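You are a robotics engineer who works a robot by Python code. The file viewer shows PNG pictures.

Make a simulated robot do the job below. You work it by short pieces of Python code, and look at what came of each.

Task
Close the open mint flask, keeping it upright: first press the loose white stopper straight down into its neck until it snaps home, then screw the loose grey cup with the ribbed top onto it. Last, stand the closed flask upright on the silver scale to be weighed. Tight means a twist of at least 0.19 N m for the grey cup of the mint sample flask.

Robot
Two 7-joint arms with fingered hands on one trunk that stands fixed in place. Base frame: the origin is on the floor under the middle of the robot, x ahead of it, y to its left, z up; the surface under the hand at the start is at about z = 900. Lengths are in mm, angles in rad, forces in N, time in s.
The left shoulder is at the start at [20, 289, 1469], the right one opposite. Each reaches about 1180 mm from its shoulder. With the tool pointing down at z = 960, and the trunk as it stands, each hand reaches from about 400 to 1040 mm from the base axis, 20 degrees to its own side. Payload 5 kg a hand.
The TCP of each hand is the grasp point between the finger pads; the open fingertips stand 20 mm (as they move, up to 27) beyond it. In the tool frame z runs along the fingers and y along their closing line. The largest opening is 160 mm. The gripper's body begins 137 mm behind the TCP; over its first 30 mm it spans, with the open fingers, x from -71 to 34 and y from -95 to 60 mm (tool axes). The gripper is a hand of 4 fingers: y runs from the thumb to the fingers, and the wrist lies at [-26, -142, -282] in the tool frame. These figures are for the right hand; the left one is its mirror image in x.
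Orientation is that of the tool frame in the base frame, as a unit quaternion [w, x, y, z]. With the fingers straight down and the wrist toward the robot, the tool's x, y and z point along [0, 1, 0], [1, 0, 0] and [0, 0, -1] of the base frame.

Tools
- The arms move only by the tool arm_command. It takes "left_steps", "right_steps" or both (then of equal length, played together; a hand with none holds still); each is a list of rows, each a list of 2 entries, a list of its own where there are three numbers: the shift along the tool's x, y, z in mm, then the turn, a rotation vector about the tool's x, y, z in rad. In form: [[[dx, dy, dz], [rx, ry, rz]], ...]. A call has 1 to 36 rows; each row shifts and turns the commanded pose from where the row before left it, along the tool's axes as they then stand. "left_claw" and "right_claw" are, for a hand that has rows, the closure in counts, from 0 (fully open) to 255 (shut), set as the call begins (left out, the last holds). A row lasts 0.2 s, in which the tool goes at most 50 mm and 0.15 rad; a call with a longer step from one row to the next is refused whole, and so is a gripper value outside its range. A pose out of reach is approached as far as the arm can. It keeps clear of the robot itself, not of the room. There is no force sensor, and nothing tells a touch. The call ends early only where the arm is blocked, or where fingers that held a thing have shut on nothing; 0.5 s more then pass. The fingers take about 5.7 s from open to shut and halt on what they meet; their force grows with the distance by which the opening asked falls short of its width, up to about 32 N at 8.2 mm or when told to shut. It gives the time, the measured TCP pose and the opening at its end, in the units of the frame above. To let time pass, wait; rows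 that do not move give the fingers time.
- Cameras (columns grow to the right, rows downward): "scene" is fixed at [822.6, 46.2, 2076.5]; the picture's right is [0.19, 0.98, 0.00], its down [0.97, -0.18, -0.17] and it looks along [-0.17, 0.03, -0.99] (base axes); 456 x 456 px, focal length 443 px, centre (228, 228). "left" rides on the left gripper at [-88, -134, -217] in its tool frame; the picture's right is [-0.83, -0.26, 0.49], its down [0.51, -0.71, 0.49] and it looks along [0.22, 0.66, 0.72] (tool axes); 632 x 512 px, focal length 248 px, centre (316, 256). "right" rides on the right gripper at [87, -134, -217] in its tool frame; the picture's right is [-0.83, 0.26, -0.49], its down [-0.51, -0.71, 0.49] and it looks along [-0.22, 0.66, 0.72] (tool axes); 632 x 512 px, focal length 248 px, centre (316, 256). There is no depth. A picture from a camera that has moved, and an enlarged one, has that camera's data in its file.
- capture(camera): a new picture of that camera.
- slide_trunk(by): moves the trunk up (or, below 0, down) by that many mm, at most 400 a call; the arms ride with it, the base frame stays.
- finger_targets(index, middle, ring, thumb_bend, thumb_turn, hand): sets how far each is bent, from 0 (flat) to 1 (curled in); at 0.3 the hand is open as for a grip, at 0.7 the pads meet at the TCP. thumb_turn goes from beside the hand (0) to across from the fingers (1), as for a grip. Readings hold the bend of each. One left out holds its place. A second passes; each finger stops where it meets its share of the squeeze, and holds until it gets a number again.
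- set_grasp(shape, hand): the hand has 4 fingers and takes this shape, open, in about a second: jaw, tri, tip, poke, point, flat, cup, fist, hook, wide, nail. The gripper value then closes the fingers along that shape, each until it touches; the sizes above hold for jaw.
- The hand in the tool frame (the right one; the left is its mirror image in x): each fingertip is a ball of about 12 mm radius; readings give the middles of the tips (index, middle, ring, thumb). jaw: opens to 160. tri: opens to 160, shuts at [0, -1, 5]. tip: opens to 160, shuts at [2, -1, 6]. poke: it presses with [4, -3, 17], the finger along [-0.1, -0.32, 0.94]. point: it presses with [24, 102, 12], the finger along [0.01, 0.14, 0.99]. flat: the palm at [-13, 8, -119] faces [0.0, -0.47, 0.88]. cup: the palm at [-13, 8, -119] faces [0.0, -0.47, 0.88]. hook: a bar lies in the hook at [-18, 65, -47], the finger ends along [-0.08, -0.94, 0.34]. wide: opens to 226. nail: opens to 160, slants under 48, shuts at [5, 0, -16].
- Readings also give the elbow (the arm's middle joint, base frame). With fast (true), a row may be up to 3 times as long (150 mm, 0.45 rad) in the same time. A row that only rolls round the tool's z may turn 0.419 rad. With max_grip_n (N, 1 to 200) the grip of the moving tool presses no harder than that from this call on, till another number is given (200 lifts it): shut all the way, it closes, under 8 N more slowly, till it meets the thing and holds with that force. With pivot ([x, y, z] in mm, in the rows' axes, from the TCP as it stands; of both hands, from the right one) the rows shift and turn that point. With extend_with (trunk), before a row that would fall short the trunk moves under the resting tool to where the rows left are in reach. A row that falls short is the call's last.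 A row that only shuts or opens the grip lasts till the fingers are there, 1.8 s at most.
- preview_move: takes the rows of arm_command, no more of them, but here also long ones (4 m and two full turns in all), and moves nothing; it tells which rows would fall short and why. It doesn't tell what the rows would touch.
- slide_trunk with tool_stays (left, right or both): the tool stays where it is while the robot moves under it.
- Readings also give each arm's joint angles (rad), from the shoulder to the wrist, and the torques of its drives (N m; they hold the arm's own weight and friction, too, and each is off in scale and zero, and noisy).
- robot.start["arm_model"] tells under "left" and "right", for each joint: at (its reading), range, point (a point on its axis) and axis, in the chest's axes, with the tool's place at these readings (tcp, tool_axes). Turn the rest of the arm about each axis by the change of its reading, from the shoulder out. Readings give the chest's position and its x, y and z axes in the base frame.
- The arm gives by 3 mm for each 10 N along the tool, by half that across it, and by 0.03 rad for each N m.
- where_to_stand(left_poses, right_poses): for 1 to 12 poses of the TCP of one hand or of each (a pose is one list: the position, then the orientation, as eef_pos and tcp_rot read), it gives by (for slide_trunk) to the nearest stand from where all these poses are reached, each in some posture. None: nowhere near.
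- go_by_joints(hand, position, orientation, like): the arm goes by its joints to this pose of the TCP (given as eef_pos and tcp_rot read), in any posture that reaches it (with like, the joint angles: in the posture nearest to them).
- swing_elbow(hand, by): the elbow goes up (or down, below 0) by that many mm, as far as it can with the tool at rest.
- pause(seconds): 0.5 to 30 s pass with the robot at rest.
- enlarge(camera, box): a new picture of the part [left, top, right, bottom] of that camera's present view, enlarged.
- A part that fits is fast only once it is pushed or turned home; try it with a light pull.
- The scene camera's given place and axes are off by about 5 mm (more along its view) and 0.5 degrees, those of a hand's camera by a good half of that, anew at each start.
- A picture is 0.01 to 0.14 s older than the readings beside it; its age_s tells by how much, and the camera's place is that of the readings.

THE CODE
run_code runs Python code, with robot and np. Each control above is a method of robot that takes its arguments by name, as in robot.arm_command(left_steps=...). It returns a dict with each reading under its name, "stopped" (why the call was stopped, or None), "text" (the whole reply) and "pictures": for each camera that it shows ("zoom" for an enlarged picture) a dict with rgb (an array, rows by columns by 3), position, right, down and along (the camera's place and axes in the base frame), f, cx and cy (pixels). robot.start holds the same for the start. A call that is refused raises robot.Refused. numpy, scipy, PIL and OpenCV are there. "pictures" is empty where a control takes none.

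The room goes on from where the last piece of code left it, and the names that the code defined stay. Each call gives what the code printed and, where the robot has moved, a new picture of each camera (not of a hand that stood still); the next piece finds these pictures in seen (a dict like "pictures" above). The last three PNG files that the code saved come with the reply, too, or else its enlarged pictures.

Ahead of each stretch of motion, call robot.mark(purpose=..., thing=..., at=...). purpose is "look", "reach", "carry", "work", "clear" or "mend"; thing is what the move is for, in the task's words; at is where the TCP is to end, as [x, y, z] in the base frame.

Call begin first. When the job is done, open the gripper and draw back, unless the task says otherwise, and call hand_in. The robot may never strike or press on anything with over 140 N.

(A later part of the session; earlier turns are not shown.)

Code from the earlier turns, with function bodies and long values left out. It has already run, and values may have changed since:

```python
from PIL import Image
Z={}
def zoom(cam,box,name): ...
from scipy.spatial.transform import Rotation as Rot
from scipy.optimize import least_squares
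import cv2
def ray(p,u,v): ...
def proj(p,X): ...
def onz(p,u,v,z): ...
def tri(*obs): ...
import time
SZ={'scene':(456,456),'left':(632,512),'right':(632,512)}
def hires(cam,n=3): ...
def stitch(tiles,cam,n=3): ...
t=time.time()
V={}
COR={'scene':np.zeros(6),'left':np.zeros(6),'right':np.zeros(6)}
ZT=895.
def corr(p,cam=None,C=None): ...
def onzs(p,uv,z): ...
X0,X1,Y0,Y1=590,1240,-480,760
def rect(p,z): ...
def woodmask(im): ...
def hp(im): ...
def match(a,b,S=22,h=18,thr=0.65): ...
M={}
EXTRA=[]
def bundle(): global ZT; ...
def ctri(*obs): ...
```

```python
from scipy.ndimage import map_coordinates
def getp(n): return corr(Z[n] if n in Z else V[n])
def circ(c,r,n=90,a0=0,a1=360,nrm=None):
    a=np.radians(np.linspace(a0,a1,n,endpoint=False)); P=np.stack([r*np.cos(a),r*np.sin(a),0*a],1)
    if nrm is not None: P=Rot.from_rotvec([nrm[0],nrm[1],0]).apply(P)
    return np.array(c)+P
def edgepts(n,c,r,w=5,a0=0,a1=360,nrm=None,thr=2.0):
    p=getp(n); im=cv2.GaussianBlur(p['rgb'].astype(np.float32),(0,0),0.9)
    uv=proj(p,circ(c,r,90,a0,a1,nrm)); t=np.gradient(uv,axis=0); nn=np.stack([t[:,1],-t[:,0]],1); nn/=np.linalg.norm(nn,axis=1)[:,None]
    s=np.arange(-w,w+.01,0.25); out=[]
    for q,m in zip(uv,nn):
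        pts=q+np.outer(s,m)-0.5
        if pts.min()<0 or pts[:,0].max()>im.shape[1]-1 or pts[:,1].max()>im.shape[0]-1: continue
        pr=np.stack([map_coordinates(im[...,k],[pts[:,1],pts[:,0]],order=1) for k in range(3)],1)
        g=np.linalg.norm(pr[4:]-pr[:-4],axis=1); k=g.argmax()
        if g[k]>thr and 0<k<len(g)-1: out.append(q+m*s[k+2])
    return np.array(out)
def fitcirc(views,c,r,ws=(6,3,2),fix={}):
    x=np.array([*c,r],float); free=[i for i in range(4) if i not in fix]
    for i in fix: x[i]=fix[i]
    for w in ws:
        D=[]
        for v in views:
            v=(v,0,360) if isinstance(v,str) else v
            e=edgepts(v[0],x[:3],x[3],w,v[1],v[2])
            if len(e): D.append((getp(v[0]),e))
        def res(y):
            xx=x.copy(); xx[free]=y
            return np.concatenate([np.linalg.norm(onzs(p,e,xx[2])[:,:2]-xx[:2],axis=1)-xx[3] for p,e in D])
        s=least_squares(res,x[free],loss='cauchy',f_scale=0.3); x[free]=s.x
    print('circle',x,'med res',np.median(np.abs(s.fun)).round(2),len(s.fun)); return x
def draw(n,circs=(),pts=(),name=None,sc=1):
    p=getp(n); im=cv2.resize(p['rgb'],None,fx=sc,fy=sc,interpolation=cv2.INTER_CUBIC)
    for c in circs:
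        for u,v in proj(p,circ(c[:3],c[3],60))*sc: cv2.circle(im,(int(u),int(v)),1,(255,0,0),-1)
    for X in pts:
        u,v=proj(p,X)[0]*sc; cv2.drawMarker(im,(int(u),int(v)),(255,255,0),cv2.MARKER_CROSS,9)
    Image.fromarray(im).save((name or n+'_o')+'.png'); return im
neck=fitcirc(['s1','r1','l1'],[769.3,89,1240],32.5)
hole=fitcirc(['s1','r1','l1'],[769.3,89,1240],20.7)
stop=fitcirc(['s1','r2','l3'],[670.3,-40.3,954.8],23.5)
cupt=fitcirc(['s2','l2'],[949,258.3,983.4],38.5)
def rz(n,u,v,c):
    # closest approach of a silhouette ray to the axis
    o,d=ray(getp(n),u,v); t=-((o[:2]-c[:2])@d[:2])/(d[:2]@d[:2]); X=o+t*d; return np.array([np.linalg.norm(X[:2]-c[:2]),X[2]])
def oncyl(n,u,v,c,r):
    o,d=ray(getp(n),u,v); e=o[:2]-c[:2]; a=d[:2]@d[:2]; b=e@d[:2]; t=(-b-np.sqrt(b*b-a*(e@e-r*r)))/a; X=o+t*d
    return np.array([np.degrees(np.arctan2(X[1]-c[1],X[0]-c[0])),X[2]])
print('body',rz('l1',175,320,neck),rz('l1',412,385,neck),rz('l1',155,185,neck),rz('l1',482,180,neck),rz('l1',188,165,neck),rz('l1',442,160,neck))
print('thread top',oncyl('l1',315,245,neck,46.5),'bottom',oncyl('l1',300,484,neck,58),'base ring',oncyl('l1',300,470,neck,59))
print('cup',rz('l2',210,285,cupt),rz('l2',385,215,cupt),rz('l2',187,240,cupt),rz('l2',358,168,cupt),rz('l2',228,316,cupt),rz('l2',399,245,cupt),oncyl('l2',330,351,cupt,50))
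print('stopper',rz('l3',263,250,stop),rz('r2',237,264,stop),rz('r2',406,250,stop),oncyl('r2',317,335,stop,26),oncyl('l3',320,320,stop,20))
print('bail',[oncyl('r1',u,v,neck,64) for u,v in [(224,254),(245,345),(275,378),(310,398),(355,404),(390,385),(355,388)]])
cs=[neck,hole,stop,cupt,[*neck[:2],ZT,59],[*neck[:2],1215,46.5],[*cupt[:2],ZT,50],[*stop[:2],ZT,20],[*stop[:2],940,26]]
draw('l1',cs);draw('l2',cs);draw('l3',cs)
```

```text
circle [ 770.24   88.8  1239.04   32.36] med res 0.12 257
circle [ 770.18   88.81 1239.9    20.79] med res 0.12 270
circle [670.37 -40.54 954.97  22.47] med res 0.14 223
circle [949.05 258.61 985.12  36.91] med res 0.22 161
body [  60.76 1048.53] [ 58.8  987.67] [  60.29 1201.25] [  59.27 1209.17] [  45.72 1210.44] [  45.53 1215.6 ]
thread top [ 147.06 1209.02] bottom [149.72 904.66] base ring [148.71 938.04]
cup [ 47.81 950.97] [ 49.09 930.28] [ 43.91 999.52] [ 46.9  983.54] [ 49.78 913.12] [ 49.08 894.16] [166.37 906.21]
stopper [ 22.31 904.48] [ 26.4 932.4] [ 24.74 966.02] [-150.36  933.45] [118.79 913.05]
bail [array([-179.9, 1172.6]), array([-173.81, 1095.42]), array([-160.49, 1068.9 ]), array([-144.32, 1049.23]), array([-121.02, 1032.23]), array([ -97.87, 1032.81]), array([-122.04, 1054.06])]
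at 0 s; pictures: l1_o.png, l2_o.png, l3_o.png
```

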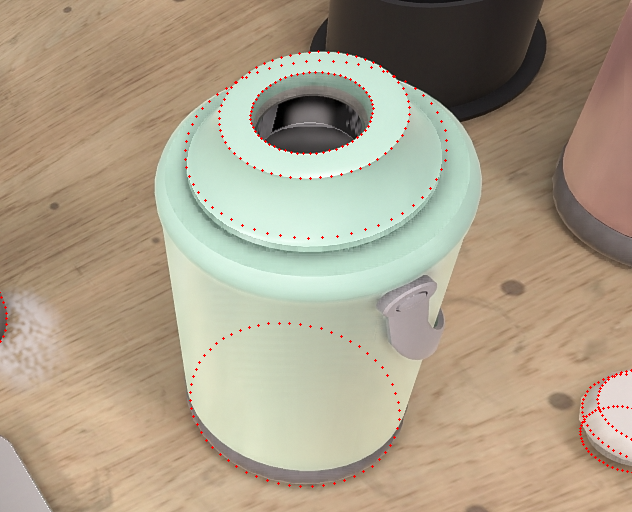

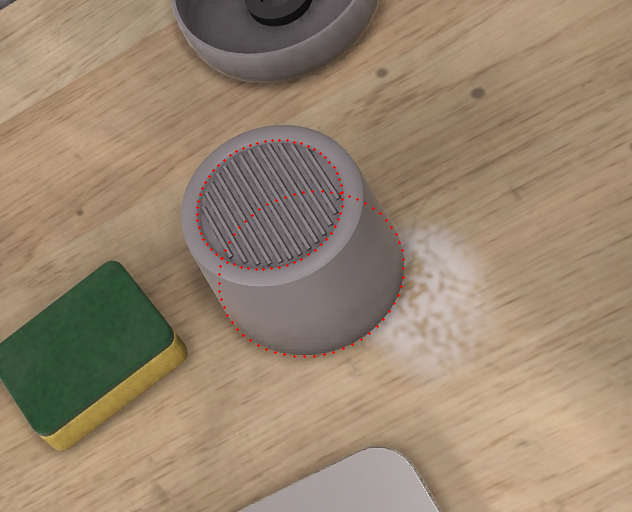

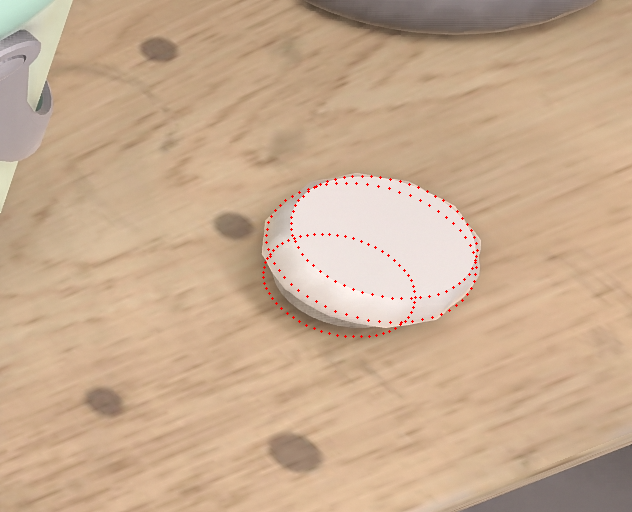

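```python
def q2R(q): return Rot.from_quat([q[1],q[2],q[3],q[0]]).as_matrix()
def R2q(R): x,y,z,w=Rot.from_matrix(R).as_quat(); return [w,x,y,z]
ST=dict(robot.start)
def pose(h): return np.array(ST[h+'_eef_pos'],float),q2R(ST[h+'_tcp_rot'])
CMD={h:pose(h) for h in('left','right')}
def Rz(d): return Rot.from_euler('z',d,degrees=True).as_matrix()
RD=np.array([[0,1,0],[1,0,0],[0,0,-1.]])
def down(yaw): return Rz(yaw)@RD
def totool(h,X): p,R=pose(h); return (np.array(X)-p)@R
for nm,a,b in [('PIP',(185,715),(1022,678)),('DIP',(210,745),(982,718)),('thumbIP',(150,443),(877,1152)),('thumbMCP',(133,440),(962,1025))]:
    X,e=ctri(('scene0',*a),('right0',*b)); print(nm,totool('right',X),e)
pk=ctri(('scene0',297,912),('r3',430,122)); print('pink',pk)
def spheres(h,w):
    t=w/2+12; S=[]
    for xt,xm,e in[(11,24,0),(-19,-21,12),(-48,-65,5)]:
        S+=[[xt,t,10,13],[(xt*3+xm)/4,t*0.8+24+e/2,-15,14],[(xt+xm)/2,t*0.5+45+e,-42,15],[xm,45+e/2,-100,17]]
    S+=[[0,-t,8,13],[3,-t*0.8-28,-30,18],[8,-t*0.45-42,-75,24],[8,-50,-115,28]]
    for x in(5,-45): S+=[[x,15,-130,30],[x,-25,-165,30],[x,-55,-195,30]]
    S+=[[-26,-95,-225,48],[-26,-142,-282,55],[87,-134,-217,30],[40,-115,-225,15]]
    S=np.array(S,float)
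    if h=='left': S[:,0]*=-1
    return S
OBS={'pink':(pk[0][0],pk[0][1],67,1283),'mint':(770.2,88.8,67,1200),'mintneck':(770.2,88.8,40,1240)}
def clear(h,path,w):
    S=spheres(h,w); out={}
    for k,(x,y,r,zt) in OBS.items():
        m=1e9
        for p,R in path:
            P=p+S[:,:3]@R.T; dr=np.hypot(P[:,0]-x,P[:,1]-y)-r; dz=P[:,2]-zt
            d=np.where((dr>0)&(dz>0),np.hypot(dr,dz),np.maximum(dr,dz))-S[:,3]; m=min(m,d.min())
        out[k]=round(float(m),1)
    return out
from scipy.interpolate import PchipInterpolator
from scipy.spatial.transform import Slerp
def plan(h,wps,n=None,v=38,wv=0.12,start=None):
    W=[start or CMD[h]]+[(np.array(p,float),R) for p,R in wps]
    d=[max(np.linalg.norm(b[0]-a[0])/v,Rot.from_matrix(a[1].T@b[1]).magnitude()/wv,1e-3) for a,b in zip(W,W[1:])]
    s=np.concatenate([[0],np.cumsum(d)])
    if n is None: n=int(np.ceil(s[-1]))+2
    k=np.arange(n)+.5; sp=np.minimum(1,np.minimum(k,n-k)/2.0); u=np.clip(np.cumsum(sp)/sp.sum()*s[-1],0,s[-1])
    P=PchipInterpolator(s,np.array([w[0] for w in W]))(u); Rs=Slerp(s,Rot.from_matrix([w[1] for w in W]))(u).as_matrix()
    return list(zip(P,Rs))
def rows(h,path,start=None):
    p,R=start or CMD[h]; out=[]
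    for q,S in path:
        out.append([(R.T@(q-p)).tolist(),Rot.from_matrix(R.T@S).as_rotvec().tolist()]); p,R=q,S
    return out
LOG=[]
def upd(r):
    ST.update({k:v for k,v in r.items() if k!='pictures'}); LOG.append({k:v for k,v in r.items() if k!='pictures'})
def show(h):
    p,R=pose(h)
    print(h,'pos',p,'err',p-CMD[h][0],'roterr(deg)',np.degrees(Rot.from_matrix(R@CMD[h][1].T).as_rotvec()),'w',ST[h+'_width'],'\n  tips',ST[h+'_fingertips'],'bend',ST[h+'_bend'],'\n  q',ST[h+'_joint angles'],'tau',ST[h+'_joint torques'],'elbow',ST[h+'_elbow'],'chest',ST['chest position'])
def go(left=None,right=None,quiet=False,**kw):
    a=dict(kw)
    for h,pa in(('left',left),('right',right)):
        if pa is not None: a[h+'_steps']=rows(h,pa)
    r=robot.arm_command(**a); upd(r)
    for h,pa in(('left',left),('right',right)):
        if pa is not None:
            CMD[h]=pa[-1]
            if not quiet: show(h)
    if r['stopped']: print('STOPPED',r['stopped'],r['text'])
    return r
def claw(w): return int(round(255*(1-w/160)))
Rs=down(20)
tg=np.array([stop[0],stop[1],1015])-Rs@np.array([-4,0,0])
pa=plan('right',[([630,-85,1210],down(12)),([664,-42,1075],Rs),(tg,Rs)],v=34)
print(len(pa),clear('right',pa,85),clear('right',pa[:6],160))
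print(robot.preview_move(right_steps=rows('right',pa))['text'])
```

```text
PIP [ 26.84  73.43 -55.  ] [np.float64(0.1), np.float64(0.1)]
DIP [ 24.71  83.98 -18.  ] [np.float64(0.7), np.float64(0.7)]
thumbIP [ 17.27 -83.32 -30.49] [np.float64(0.0), np.float64(0.0)]
thumbMCP [ 25.44 -65.93 -78.03] [np.float64(0.2), np.float64(0.2)]
pink (array([ 779.14, -170.3 , 1279.22]), [np.float64(0.9), np.float64(0.9)])
14 {'pink': -7.1, 'mint': 11.1, 'mintneck': 38.1} {'pink': -25.1, 'mint': 87.6, 'mintneck': 106.3}
every row is in reach
right fingertips at the last pose, as now bent (base frame): [[750.0, 4.0, 1012.0], [761.0, -24.0, 1011.0], [772.0, -51.0, 1017.0], [581.0, -69.0, 1014.0]]
at 0 s; pictures: scene
```

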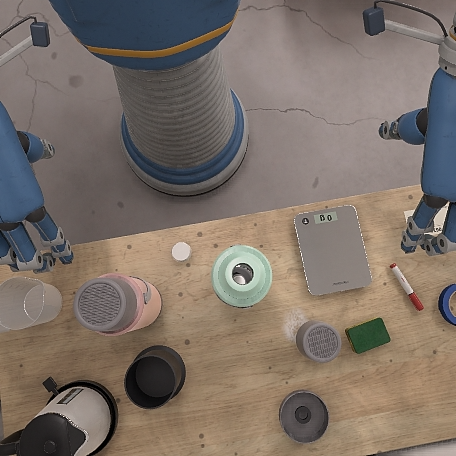

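```python
for yaw in (10,15,20,25):
    print(yaw,clear('right',[(np.array([stop[0],stop[1],955])-down(yaw)@np.array([-4,0,0]),down(yaw))],76))
Rs=down(17)
tg=np.array([stop[0],stop[1],1010])-Rs@np.array([-4,0,0])
pa=plan('right',[([598,-120,1290],down(6)),([625,-52,1150],Rs),(tg,Rs)],v=30)
for i,(p,R) in enumerate(pa): print(p,clear('right',[(p,R)],max(76,160-5.6*i)))
```

```text
10 {'pink': 9.4, 'mint': 20.1, 'mintneck': 47.1}
15 {'pink': 11.5, 'mint': 16.0, 'mintneck': 43.0}
20 {'pink': 14.7, 'mint': 12.7, 'mintneck': 39.7}
25 {'pink': 18.6, 'mint': 10.3, 'mintneck': 37.3}
[ 603.52 -199.17 1346.3 ] {'pink': 43.3, 'mint': 245.1, 'mintneck': 251.4}
[ 600.96 -178.39 1335.58] {'pink': 35.1, 'mint': 222.3, 'mintneck': 228.7}
[ 598.94 -152.8  1319.44] {'pink': 24.0, 'mint': 192.8, 'mintneck': 199.9}
[ 598.1  -130.74 1301.36] {'pink': 14.8, 'mint': 165.5, 'mintneck': 174.5}
[ 598.27 -112.97 1281.31] {'pink': 9.0, 'mint': 141.2, 'mintneck': 152.5}
[ 600.87  -96.66 1258.02] {'pink': 8.8, 'mint': 116.9, 'mintneck': 129.8}
[ 605.61  -81.68 1232.1 ] {'pink': 9.5, 'mint': 93.9, 'mintneck': 110.3}
[ 611.74  -68.74 1204.61] {'pink': 14.6, 'mint': 70.9, 'mintneck': 93.1}
[ 618.53  -58.55 1176.6 ] {'pink': 19.8, 'mint': 55.8, 'mintneck': 80.3}
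[ 625.21  -51.84 1149.14] {'pink': 23.9, 'mint': 43.9, 'mintneck': 70.9}
[ 632.21  -47.16 1122.04] {'pink': 24.6, 'mint': 37.1, 'mintneck': 64.1}
[ 640.24  -43.02 1094.57] {'pink': 24.6, 'mint': 30.2, 'mintneck': 57.2}
[ 649.17  -39.71 1066.73] {'pink': 21.2, 'mint': 23.6, 'mintneck': 50.6}
[ 658.87  -37.51 1038.54] {'pink': 17.3, 'mint': 17.9, 'mintneck': 44.9}
[ 666.56  -36.77 1017.17] {'pink': 13.9, 'mint': 14.8, 'mintneck': 41.8}
[ 669.2   -36.72 1010.  ] {'pink': 12.7, 'mint': 14.6, 'mintneck': 41.6}
at 0 s; pictures: none, as the robot has not moved
```

```python
tg=np.array([660,-37,1015.])
pa=plan('right',[([588,-100,1295],down(9)),([612,-45,1150],Rs),(tg,Rs)],v=32)
print(len(pa),min(min(clear('right',[(p,R)],max(76,160-5.6*i)).values()) for i,(p,R) in enumerate(pa)))
robot.mark(purpose='reach',thing='white stopper',at=[669,-37,957])
r=go(right=pa,right_claw=claw(76)); print(r['text'])
```

```text
16 17.1
right pos [ 659.1  -40.1 1017.1] err [-0.9 -3.1  2.1] roterr(deg) [ 0.12 -0.23 -0.01] w 75.7 
  tips [[9.7, 49.6, 6.1], [-19.4, 50.1, 6.5], [-48.5, 51.1, -0.2], [-0.6, -52.4, 5.5]] bend [0.51, 0.51, 0.51, 0.51, 1.0] 
  q [2.194, -0.272, 0.208, 1.902, 0.099, 0.394, -0.065] tau [28.33, 9.32, 0.28, -10.25, 0.04, 4.65, -0.06] elbow [388.5, -164.1, 1693.1] chest [10.6, 1.2, 1468.4]
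clock: 4.5
left_eef_pos: [688.1, 352.4, 1401.0]
left_tcp_rot: [0.0, 0.708, 0.707, -0.002]
left_width: 159.7
left_shape: jaw
left_bend: [0.3, 0.3, 0.3, 0.3, 0.97]
left_fingertips: [[-10.6, 90.8, 5.3], [19.4, 91.5, 5.6], [48.7, 93.2, 0.8], [0.1, -93.3, 3.1]]
left_joint angles: [2.871, 0.141, -0.086, 1.873, -0.051, -0.342, -0.117]
left_joint torques: [25.64, -4.65, 1.75, -19.54, 0.43, 3.53, 0.22]
left_elbow: [169.5, 353.2, 1884.8]
right_eef_pos: [659.1, -40.1, 1017.1]
right_tcp_rot: [0.001, 0.595, 0.804, 0.002]
right_width: 75.7
right_shape: jaw
right_bend: [0.51, 0.51, 0.51, 0.51, 1.0]
right_fingertips: [[9.7, 49.6, 6.1], [-19.4, 50.1, 6.5], [-48.5, 51.1, -0.2], [-0.6, -52.4, 5.5]]
right_joint angles: [2.194, -0.272, 0.208, 1.902, 0.099, 0.394, -0.065]
right_joint torques: [28.33, 9.32, 0.28, -10.25, 0.04, 4.65, -0.06]
right_elbow: [388.5, -164.1, 1693.1]
right joints allow a turn about the tool's z of: [0.175, -3.491]
trunk travel left (down, up): [-471.0, 219.0]
chest position: [10.6, 1.2, 1468.4]
chest axes: [[1.0, 0.0, -0.0072], [0.0, 1.0, -0.0019], [0.0072, 0.0019, 1.0]]
at 5 s; pictures: scene, right
```

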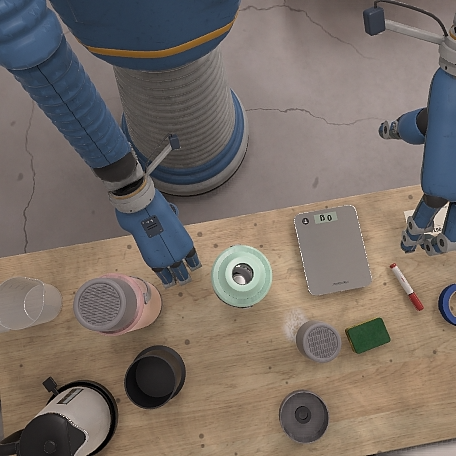

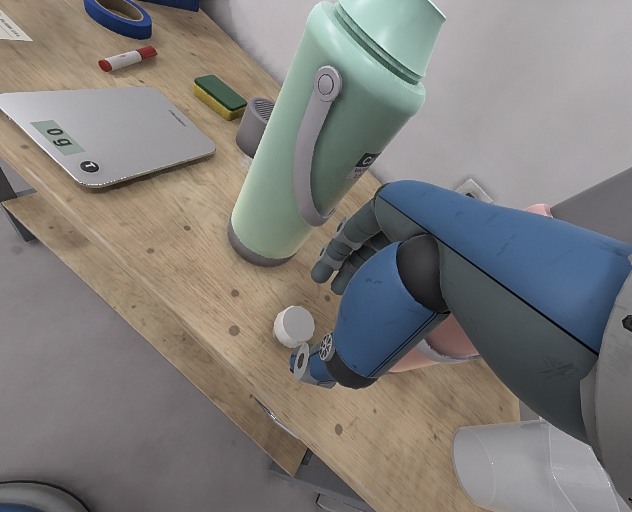

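```python
def hires(cam,n=3,sel=None):
    W,H=SZ[cam]; tiles=[]
    for j in range(n):
        for i in range(n):
            if sel and (i,j) not in sel: continue
            b=[round(i*W/n),round(j*H/n),round((i+1)*W/n),round((j+1)*H/n)]
            tiles.append(robot.enlarge(camera=cam,box=b)['pictures']['zoom'])
    return tiles
def zoom(cam,box,name,save=True):
    p=robot.enlarge(camera=cam,box=[int(b) for b in box])["pictures"]["zoom"]; p['cam']=cam; Z[name]=p
    if save: Image.fromarray(p['rgb']).save(name+'.png')
    return p
def zoomat(cam,X,size,name,save=True):
    p=robot.capture(camera=cam)['pictures'][cam]; u,v=proj(corr(p,cam),np.array(X[:3],float))[0]; W,H=SZ[cam]
    hw,hh=size/2*W/H,size/2; u=np.clip(u,hw,W-hw); v=np.clip(v,hh,H-hh)
    return zoom(cam,[u-hw,v-hh,u+hw,v+hh],name,save)
V['right1']=stitch(hires('right',sel=[(i,j) for i in(0,1) for j in(0,1,2)]),'right')
M['scene0','right1']=match('scene0','right1',S=12); E=bundle()
M['scene0','right1']=match('scene0','right1',S=5); E=bundle()
zoomat('right',[670,-40,935],86,'r4'); zoomat('right',[770,89,1200],130,'r5')
dz=ZT-903.4
n0=ctri(('s1',290.5,206),('r1',311,92),('l1',312.5,113))[0]; s0=ctri(('s1',74,129),('r2',326,244),('l3',383,237))[0]
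neck=fitcirc(['s1','r1','l1'],n0,32.4); hole=fitcirc(['s1','r1','l1'],neck[:3],20.7)
stop=fitcirc(['s1','r2','l3','r4'],s0,22.5)
draw('r4',[stop],sc=2); draw('r5',[neck],sc=2)
```

```text
scene0 right0 416 [0.03 0.07]
scene0 left0 402 [0.03 0.11]
right0 left0 347 [0.04 0.12]
scene0 right1 199 [0.05 0.08]
scene [-1.98 -4.    5.  ] [-0.11  0.25 -0.58] sd [1.94 1.59 2.34] [0.03 0.03 0.15]
left [ 4.2  -1.77 -3.59] [-0.36  0.4  -0.14] sd [1.62 1.7  1.99] [0.09 0.09 0.12]
right [-0.15  1.38 -1.65] [ 0.26 -0.01 -0.11] sd [1.56 1.58 2.  ] [0.08 0.08 0.12]
ZT 901.7367725232187 2.439248513112888
{'left0': ([0.04, -0.02, -0.02], [-0.3, 0.3, -0.1]), 'right0': ([-0.17, 0.02, -0.18], [-0.5, 0.6, -0.2]), 'right1': ([0.17, -0.01, 0.18], [0.7, -0.6, 0.1])}
scene0 right0 416 [0.03 0.07]
scene0 left0 402 [0.03 0.11]
right0 left0 347 [0.04 0.12]
scene0 right1 195 [0.04 0.11]
scene [-1.67 -4.    5.01] [-0.11  0.23 -0.57] sd [1.94 1.6  2.35] [0.03 0.03 0.15]
left [ 4.14 -1.72 -3.51] [-0.36  0.4  -0.14] sd [1.63 1.7  1.99] [0.09 0.09 0.12]
right [-0.21  1.3  -1.72] [ 0.25 -0.   -0.1 ] sd [1.56 1.59 2.  ] [0.08 0.08 0.12]
ZT 901.7885301189029 2.4405054574371015
{'left0': ([0.04, -0.02, -0.02], [-0.2, 0.3, -0.1]), 'right0': ([-0.17, 0.02, -0.18], [-0.5, 0.5, -0.3]), 'right1': ([0.17, -0.0, 0.17], [0.6, -0.5, 0.2])}
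circle [ 768.44   87.18 1238.68   32.45] med res 0.11 258
circle [ 768.38   87.17 1239.55   20.85] med res 0.11 270
circle [668.64 -42.76 953.9   22.52] med res 0.12 277
at 5 s; pictures: r5.png, r4_o.png, r5_o.png
```

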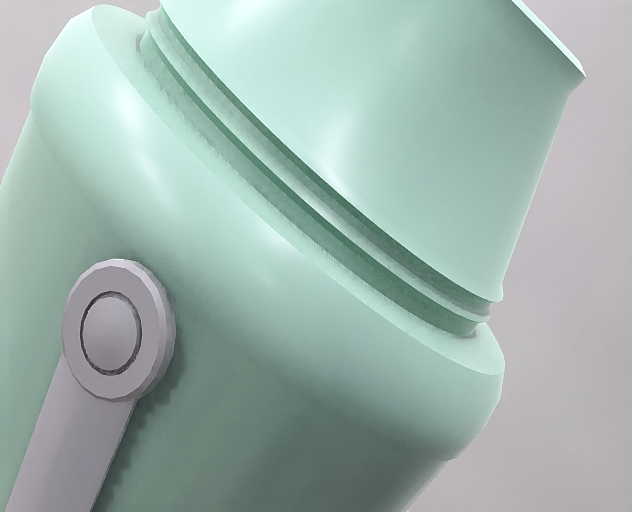

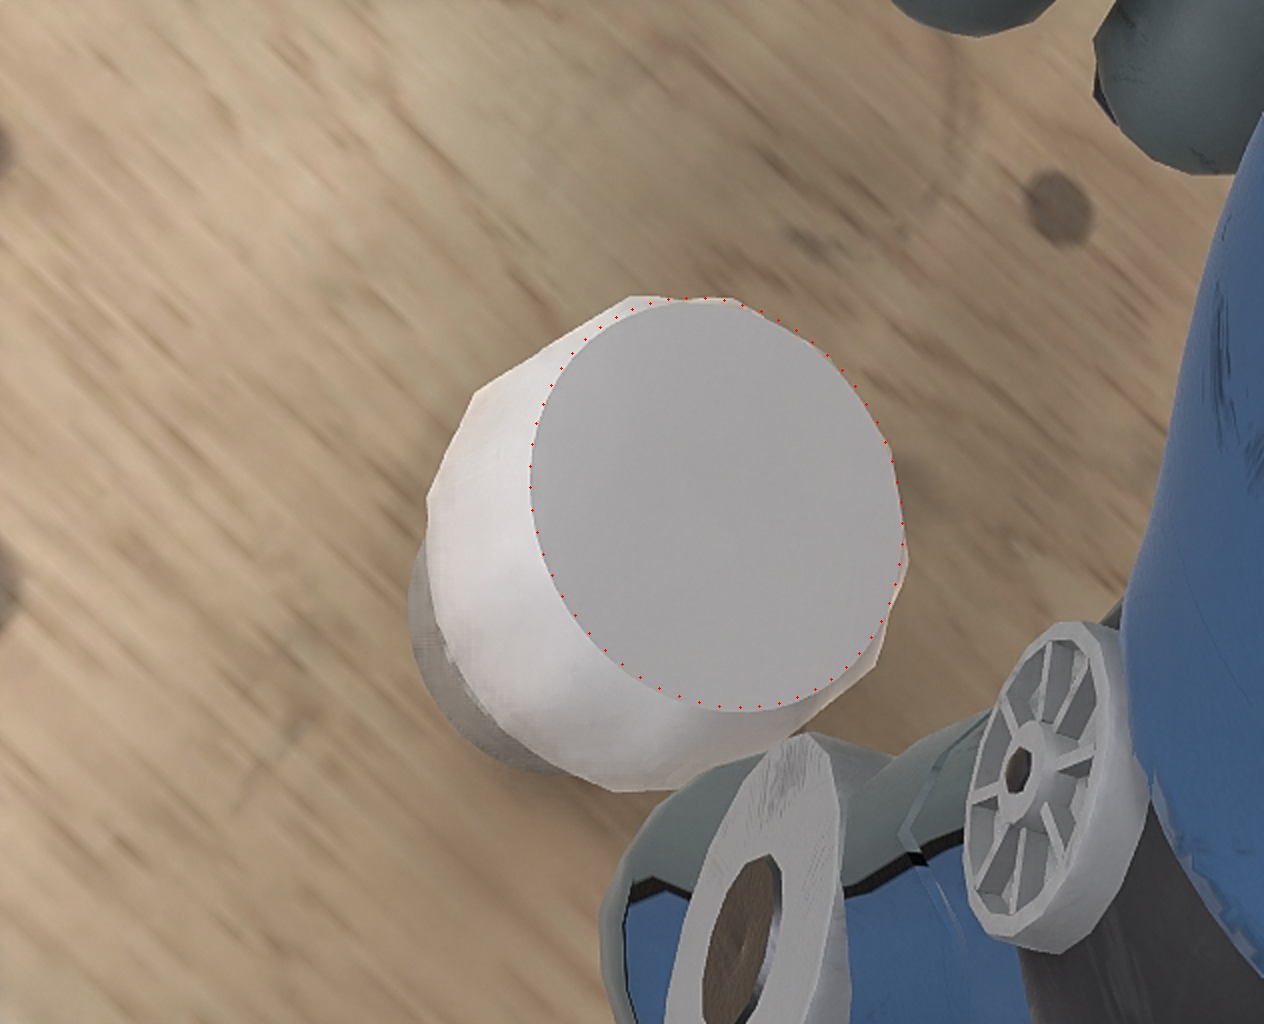

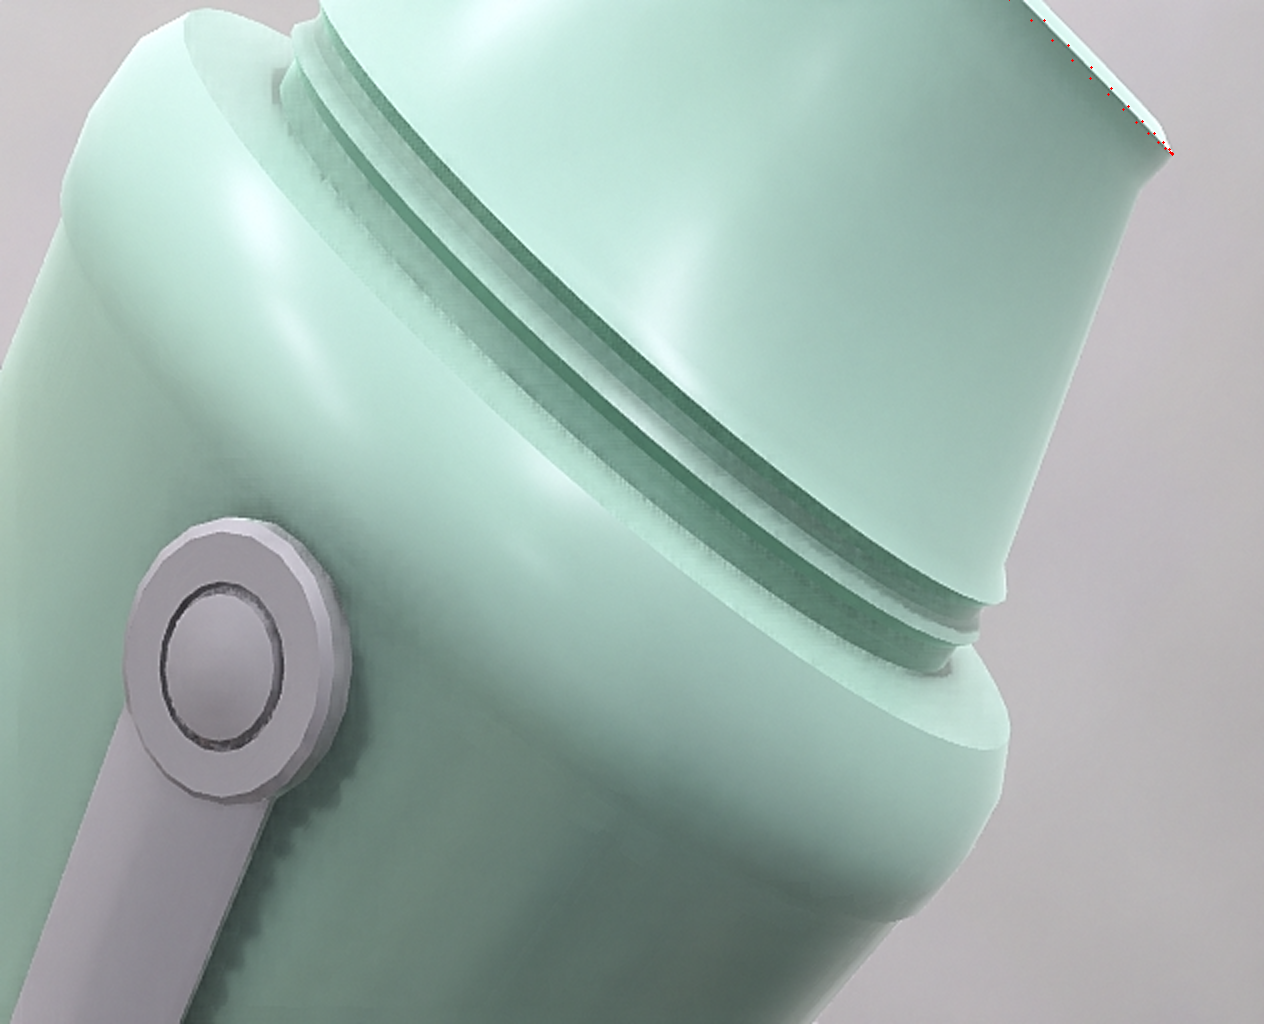

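```python
for n in Z: Z[n]['view']={'s':'scene0','r':'right0','l':'left0'}[n[0]]
Z['r4']['view']=Z['r5']['view']='right1'
for n in V: V[n]['view']=n
def getp(n):
    p=Z[n] if n in Z else V[n]; q=corr(p)
    return corr(q,cam=p['view'],C=E) if p.get('view') in E else q
n0=tri(*[(getp(n),u,v) for n,u,v in [('s1',290.5,206),('r1',311,92),('l1',312.5,113)]])[0]
neck=fitcirc(['s1','r1','l1'],n0,32.4); hole=fitcirc(['s1','r1','l1'],neck[:3],20.7)
stop=fitcirc(['s1','r2','l3','r4'],stop[:3],22.5)
for nm,a,b in [('v',('r4',214,248.5),('r2',245,302))]: print(tri((getp(a[0]),*a[1:]),(getp(b[0]),*b[1:])))
print([oncyl('r4',u/2,v/2,stop,26) for u,v in [(428,497),(620,792),(470,690)]], oncyl('r4',440/2,700/2,stop,19))
print('profile',[rz('r5',u/2,v/2,neck) for u,v in [(1172,150),(1140,190),(1005,565),(1004,600),(981,610),(978,638),(950,668),(1006,742),(1002,790),(905,918),(320,8),(293,35),(186,20),(62,195)]])
tg=np.array([stop[0],stop[1],stop[2]-9+6])-Rs@np.array([-4.3,0,0])
err=pose('right')[0]-CMD['right'][0]
pa=plan('right',[(tg-err+[-1,0,25],Rs),(tg-err,Rs)],n=6)
r=go(right=pa); print(tg)
zoomat('right',stop,100,'r6'); zoomat('left',stop,90,'l4')
```

```text
circle [ 768.39   87.06 1238.47   32.45] med res 0.11 258
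circle [ 768.33   87.08 1239.36   20.85] med res 0.1 269
circle [668.53 -42.92 953.74  22.51] med res 0.07 316
(array([650.87, -24.61, 931.72]), [np.float64(6.8), np.float64(6.8)])
[array([118.48, 932.08]), array([-147.16,  932.  ]), array([167.09, 932.31])] [165.54 910.17]
profile [array([  32.08, 1238.88]), array([  31.87, 1235.47]), array([  43.87, 1208.37]), array([  46.1 , 1206.24]), array([  44.82, 1204.28]), array([  46.45, 1202.4 ]), array([  46.08, 1198.83]), array([  56.03, 1197.72]), array([  59.13, 1194.45]), array([  60.18, 1179.37]), array([  44.98, 1204.81]), array([  46.26, 1201.92]), array([  56.  , 1197.73]), array([  60.72, 1180.37])]
right pos [666.9 -36.3 951.9] err [-1.28 -0.6   3.26] roterr(deg) [-0.09  0.07 -0.01] w 75.7 
  tips [[9.7, 49.6, 6.1], [-19.4, 50.1, 6.5], [-48.5, 51.1, -0.2], [-0.6, -52.4, 5.5]] bend [0.51, 0.51, 0.51, 0.51, 1.0] 
  q [2.035, -0.258, 0.195, 1.801, 0.145, 0.44, -0.154] tau [29.29, 5.83, 1.26, -8.78, -0.09, 4.66, 0.0] elbow [416.2, -168.2, 1636.4] chest [11.0, 1.3, 1468.8]
[667.28 -38.8  950.74]
at 6 s; pictures: scene, right, r6.png, l4.png
```

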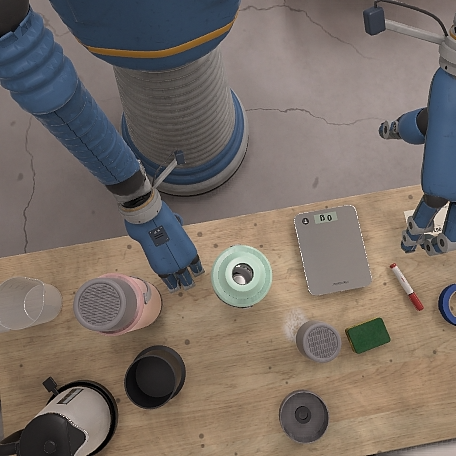

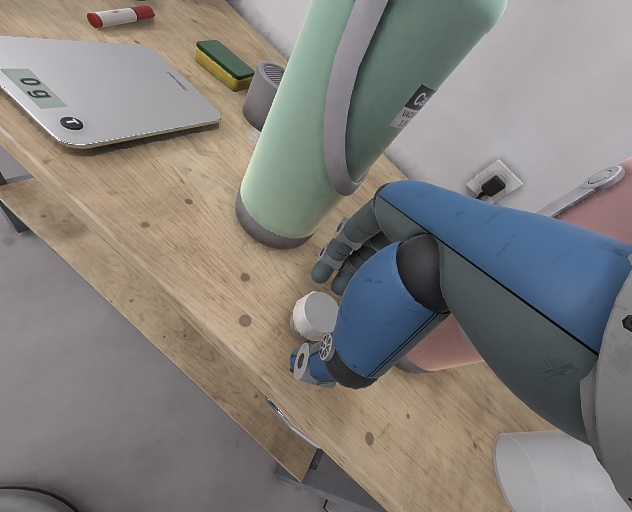

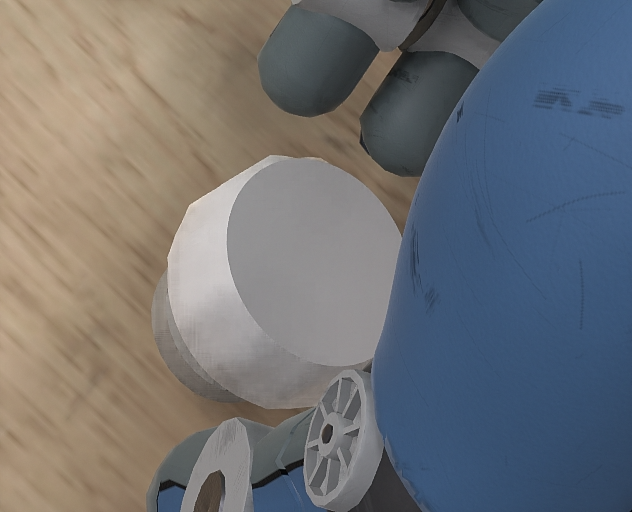

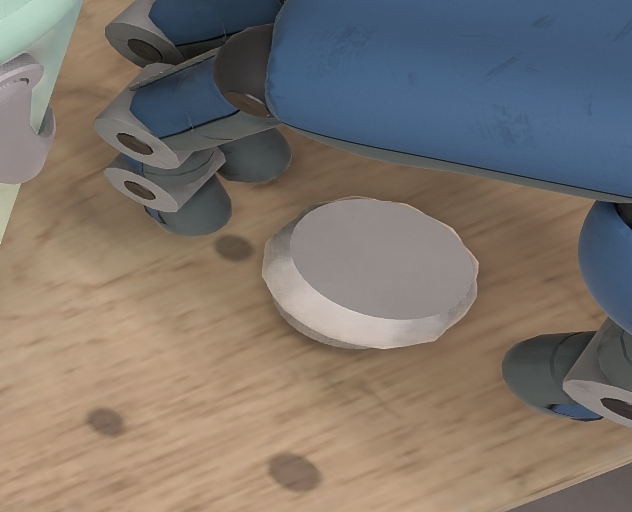

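```python
def tips(h): p,R=pose(h); return p+np.array(ST[h+'_fingertips'])@R.T
def ctri(*obs): return tri(*[(getp(n),u,v) for n,u,v in obs])
print(tips('right')); print(ctri(('r6',308,67),('l4',192,200)),ctri(('r6',410,127),('l4',252,148)))
s2=fitcirc(['r6','l4'],stop[:3],22.5,ws=(8,4,2)); print(totool('right',s2[:3]))
a=draw('r6',[s2],tips('right'));b=draw('l4',[s2],tips('right'))
```

```text
[[711.49 -12.54 945.71]
 [720.47 -40.22 945.34]
 [729.94 -67.75 952.08]
 [616.96 -52.2  946.48]]
(array([712.02, -16.61, 946.76]), [np.float64(0.8), np.float64(0.8)]) (array([719.75, -44.79, 947.86]), [np.float64(0.8), np.float64(0.8)])
circle [668.71 -42.75 954.16  22.58] med res 0.16 135
[-6.7  -0.16 -2.25]
at 6 s; pictures: r6_o.png, l4_o.png
```

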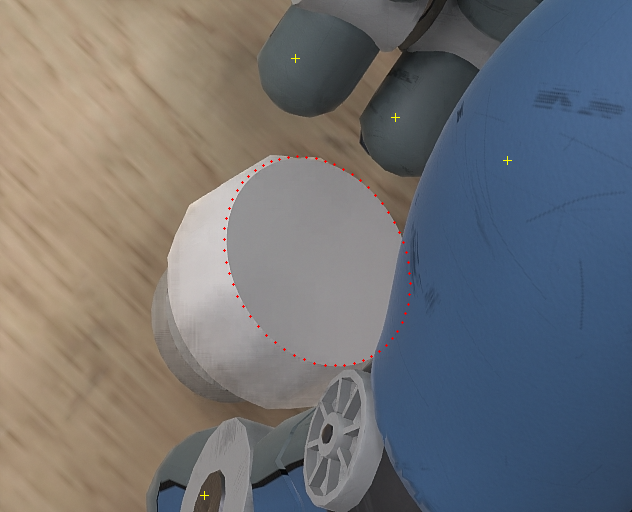

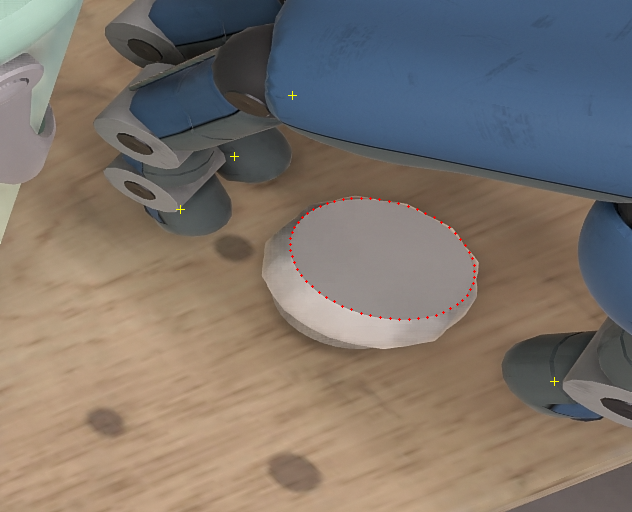

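```python
p,R=CMD['right']
pa=[(p+[0,-0.3,-1.2],R)]+[(p+[0,-0.5,-2.2],R)]*8
r=go(right=pa,right_claw=claw(36),max_grip_n=24)
zoomat('right',stop,100,'r7'); zoomat('left',stop,90,'l5')
```

```text
right pos [667.6 -38.6 947.9] err [-0.58 -2.4   1.46] roterr(deg) [-0.16 -0.02 -0.01] w 39.1 
  tips [[10.2, 31.5, 7.3], [-19.9, 31.9, 5.5], [-47.9, 25.3, 0.3], [0.5, -34.1, 4.4]] bend [0.6, 0.61, 0.64, 0.59, 1.0] 
  q [2.03, -0.258, 0.195, 1.798, 0.143, 0.443, -0.152] tau [29.22, 7.32, 1.55, -7.78, 0.04, 4.3, -0.09] elbow [423.5, -169.1, 1630.1] chest [10.8, 1.3, 1468.8]
at 9 s; pictures: scene, right, r7.png, l5.png
```

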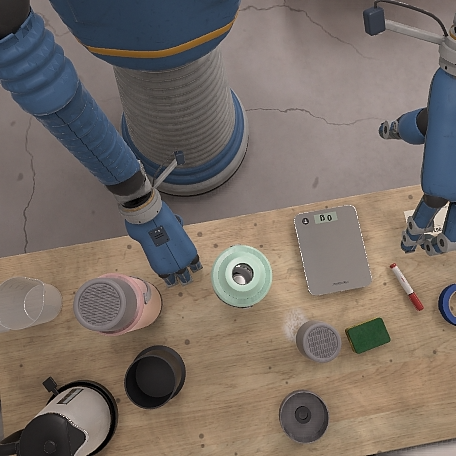

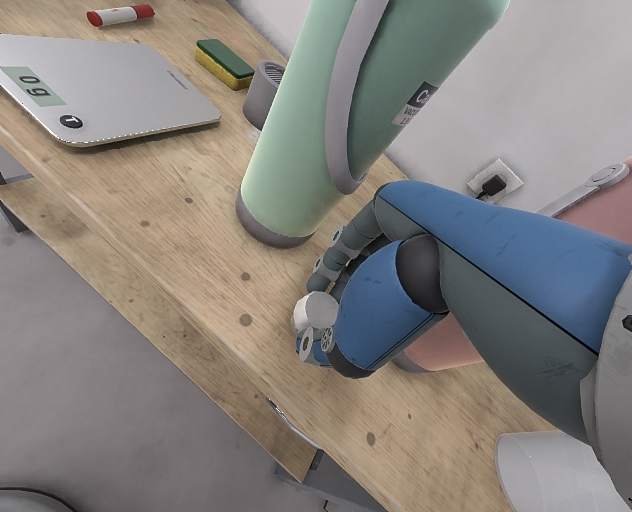

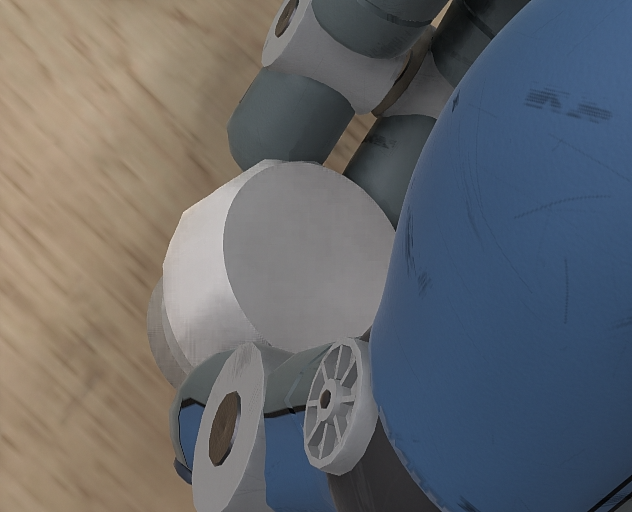

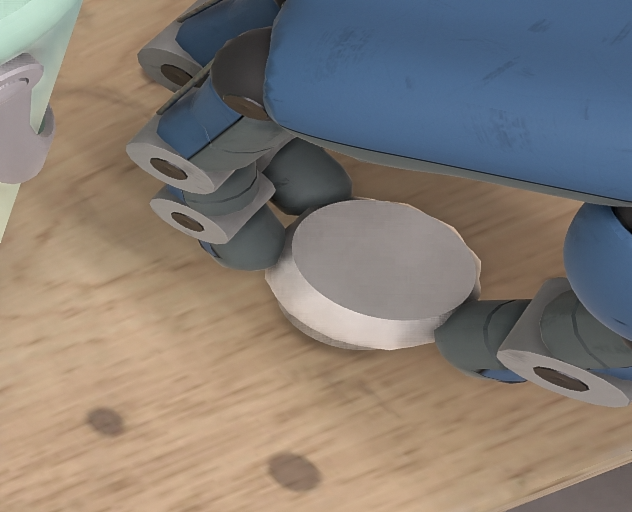

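```python
s3=fitcirc([('r7',-10,170),'l5'],stop[:3],22.5,ws=(8,4,2))
p,R=CMD['right']; PICK=p.copy()
d=np.array([neck[0]-s3[0],neck[1]-s3[1],1239-ZT+14])
tg=p+d
pa=plan('right',[(p+[-3,0,40],R),(p+[-12,8,250],R),(p+[15,40,355],R),(tg+[-25,-30,14],R),(tg,R)],v=34)
print(len(pa),clear('right',pa,40))
for q,_ in pa[-9:]: print(q,np.hypot(*(q[:2]-neck[:2])).round(),(q[2]-46).round())
robot.mark(purpose='carry',thing='white stopper',at=(tg-[0,0,40]).round().tolist())
r=go(right=pa,right_claw=claw(30))
zoomat('right',[*neck[:2],1262],100,'r8'); zoomat('left',[*neck[:2],1262],90,'l6')
```

```text
circle [668.26 -43.47 953.7   22.38] med res 0.08 148
17 {'pink': 13.9, 'mint': 21.1, 'mintneck': 34.6}
[ 656.57  -27.05 1208.01] 160.0 1162.0
[ 661.47  -20.52 1245.49] 152.0 1199.0
[ 670.54  -10.27 1280.16] 138.0 1234.0
[ 681.91    2.36 1300.57] 121.0 1255.0
[ 699.74   20.6  1306.77] 96.0 1261.0
[ 725.64   45.91 1310.69] 59.0 1265.0
[ 748.85   70.61 1310.75] 26.0 1265.0
[ 763.6    88.37 1301.63] 5.0 1256.0
[ 768.31   94.33 1297.65] 7.0 1252.0
right pos [ 767.4   93.6 1298.8] err [-0.91 -0.73  1.15] roterr(deg) [-0.28  0.2  -0.01] w 37.1 
  tips [[11.6, 30.6, 6.8], [-20.7, 29.9, 6.6], [-47.6, 24.8, 0.2], [0.5, -34.1, 4.4]] bend [0.6, 0.61, 0.64, 0.6, 1.0] 
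  q [2.513, -0.386, 0.274, 1.438, 0.038, -0.349, 0.166] tau [29.71, 20.83, -4.45, -19.4, 0.26, 4.6, -0.07] elbow [288.4, -111.1, 1779.9] chest [10.5, 4.3, 1469.3]
at 13 s; pictures: scene, right, r8.png, l6.png
```

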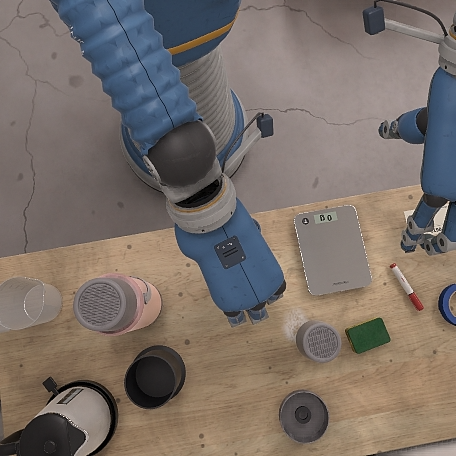

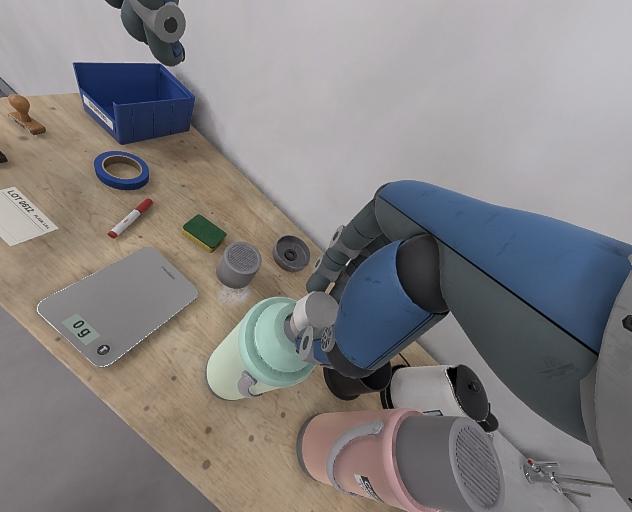

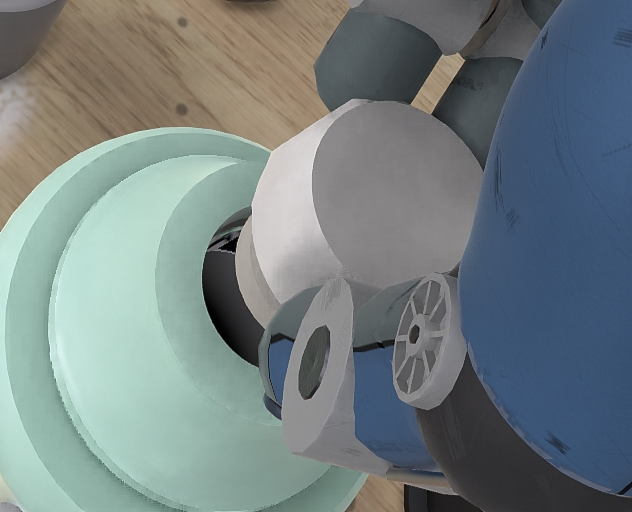

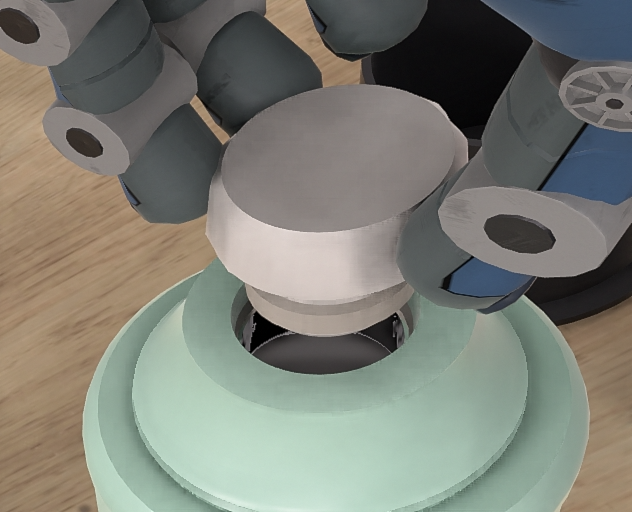

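```python
V['right2']=stitch(hires('right',sel=[(i,j) for i in(0,1) for j in(0,1,2)]),'right');V['right2']['view']='right2'
V['left2']=stitch(hires('left',sel=[(i,j) for i in(1,2) for j in(1,2)]),'left');V['left2']['view']='left2'
Z['r8']['view']='right2';Z['l6']['view']='left2'
for n in('right2','left2'): M['scene0',n]=match('scene0',n,S=10)
def bundle(sp=0.7,sr=0.0015,quiet=False):
    global ZT
    names=sorted({n for k in M for n in k if not n.startswith('scene')})
    def unpack(x): return {'scene':x[0:6],'left':x[6:12],'right':x[12:18]},x[18],{n:x[19+6*i:25+6*i] for i,n in enumerate(names)}
    def res(x,rep=False):
        C,z,E=unpack(x); r=[]
        P={n:corr(V[n],C=C) for n in {n for k in M for n in k}}
        for n in names: P[n]=corr(P[n],cam=n,C=E)
        for (a,b),m in M.items():
            if m is None: continue
            d=(onzs(P[a],m[0],z)-onzs(P[b],m[1],z))[:,:2]
            if rep and not quiet: print(a,b,len(d),np.median(np.abs(d),0))
            d=d.ravel()/0.3; r.append(np.sign(d)*np.sqrt(np.log1p(d*d)))
        r.append(C['scene']/np.array([5,5,8,.009,.009,.009]))
        for k in('left','right'): r.append(C[k]/np.array([3,3,4,.005,.005,.005]))
        for n in names: r.append(E[n]/np.array([sp]*3+[sr]*3))
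        r.append([(z-900)/10])
        for fn in EXTRA: r.append(fn(C,z))
        return np.concatenate(r)
    x0=np.concatenate([COR['scene'],COR['left'],COR['right'],[ZT],np.zeros(6*len(names))])
    sc=np.concatenate([[1,1,1,.002,.002,.002]*3,[1],[1,1,1,.002,.002,.002]*len(names)])
    s=least_squares(res,x0,x_scale=sc); C,ZT,E=unpack(s.x); COR.update(C); res(s.x,True)
    sd=np.sqrt(np.diag(np.linalg.inv(s.jac.T@s.jac)))
    for i,k in enumerate(['scene','left','right']): print(k,C[k][:3],np.degrees(C[k][3:]),'sd',sd[6*i:6*i+3])
    print('ZT',ZT,sd[18]); print({n:(E[n][:3].round(1).tolist(),(E[n][3:]*1e3).round(1).tolist()) for n in names})
    return E
def refit():
    global neck,hole,cupt
    n0=ctri(('s1',290.5,206),('r1',311,92),('l1',312.5,113))[0]
    neck=fitcirc(['s1','r1','l1'],n0,32.4); hole=fitcirc(['s1','r1','l1'],neck[:3],20.7)
    cupt=fitcirc(['s2','l2'],ctri(('s2',184,184),('l2',271,205))[0]+[0,0,1.5],37,ws=(4,3,2))
E=bundle(); refit()
h2=fitcirc([('r8',60,190),('l6',60,230)],hole[:3],hole[3],ws=(8,4,2),fix={3:hole[3]})
t0=ctri(('r8',403,197),('l6',339,158)); print(t0)
st=fitcirc([('r8',-10,160),'l6'],t0[0],22.5,ws=(10,5,2))
sb=fitcirc([('r8',100,175),('l6',95,195)],st[:3]-[0,0,50],18,ws=(10,5,2),fix={2:st[2]-51.9})
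draw('r8',[h2,st,sb,[*st[:2],st[2]-21.7,25.7]],sc=2);draw('l6',[h2,st,sb,[*st[:2],st[2]-21.7,25.7]],sc=2);
```

```text
scene0 right0 416 [0.03 0.06]
scene0 left0 402 [0.03 0.11]
right0 left0 347 [0.04 0.12]
scene0 right1 195 [0.04 0.1 ]
scene0 right2 335 [0.03 0.09]
scene0 left2 373 [0.03 0.09]
scene [-1.12 -3.39  6.43] [-0.12  0.26 -0.36] sd [2.01 2.06 2.55]
left [ 2.63 -2.08 -1.58] [-0.2   0.46  0.02] sd [1.84 1.84 2.25]
right [-1.4  -0.17 -1.51] [0.15 0.11 0.01] sd [1.81 1.82 2.3 ]
ZT 902.7400536769877 2.730596105392761
{'left0': ([0.6, -0.3, -0.1], [-1.0, 1.2, -0.1]), 'left2': ([-0.5, 0.2, 0.0], [0.7, -0.5, 0.1]), 'right0': ([-0.7, 0.2, -0.1], [-0.6, 0.5, 0.4]), 'right1': ([0.9, -0.3, 0.6], [0.6, -0.6, 0.9]), 'right2': ([-0.2, 0.1, -0.5], [0.2, 0.2, -1.3])}
circle [ 769.18   87.49 1238.77   32.38] med res 0.12 257
circle [ 769.15   87.5  1239.61   20.81] med res 0.11 269
circle [948.32 257.09 984.36  36.92] med res 0.21 161
circle [ 769.28   87.37 1239.28   20.81] med res 0.06 172
(array([ 762.94,   91.25, 1309.28]), [np.float64(0.3), np.float64(0.3)])
circle [ 767.88   88.48 1302.86   22.31] med res 0.08 167
circle [ 771.2    86.35 1250.96   19.37] med res 0.09 145
at 13 s; pictures: r8_o.png, l6_o.png
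```

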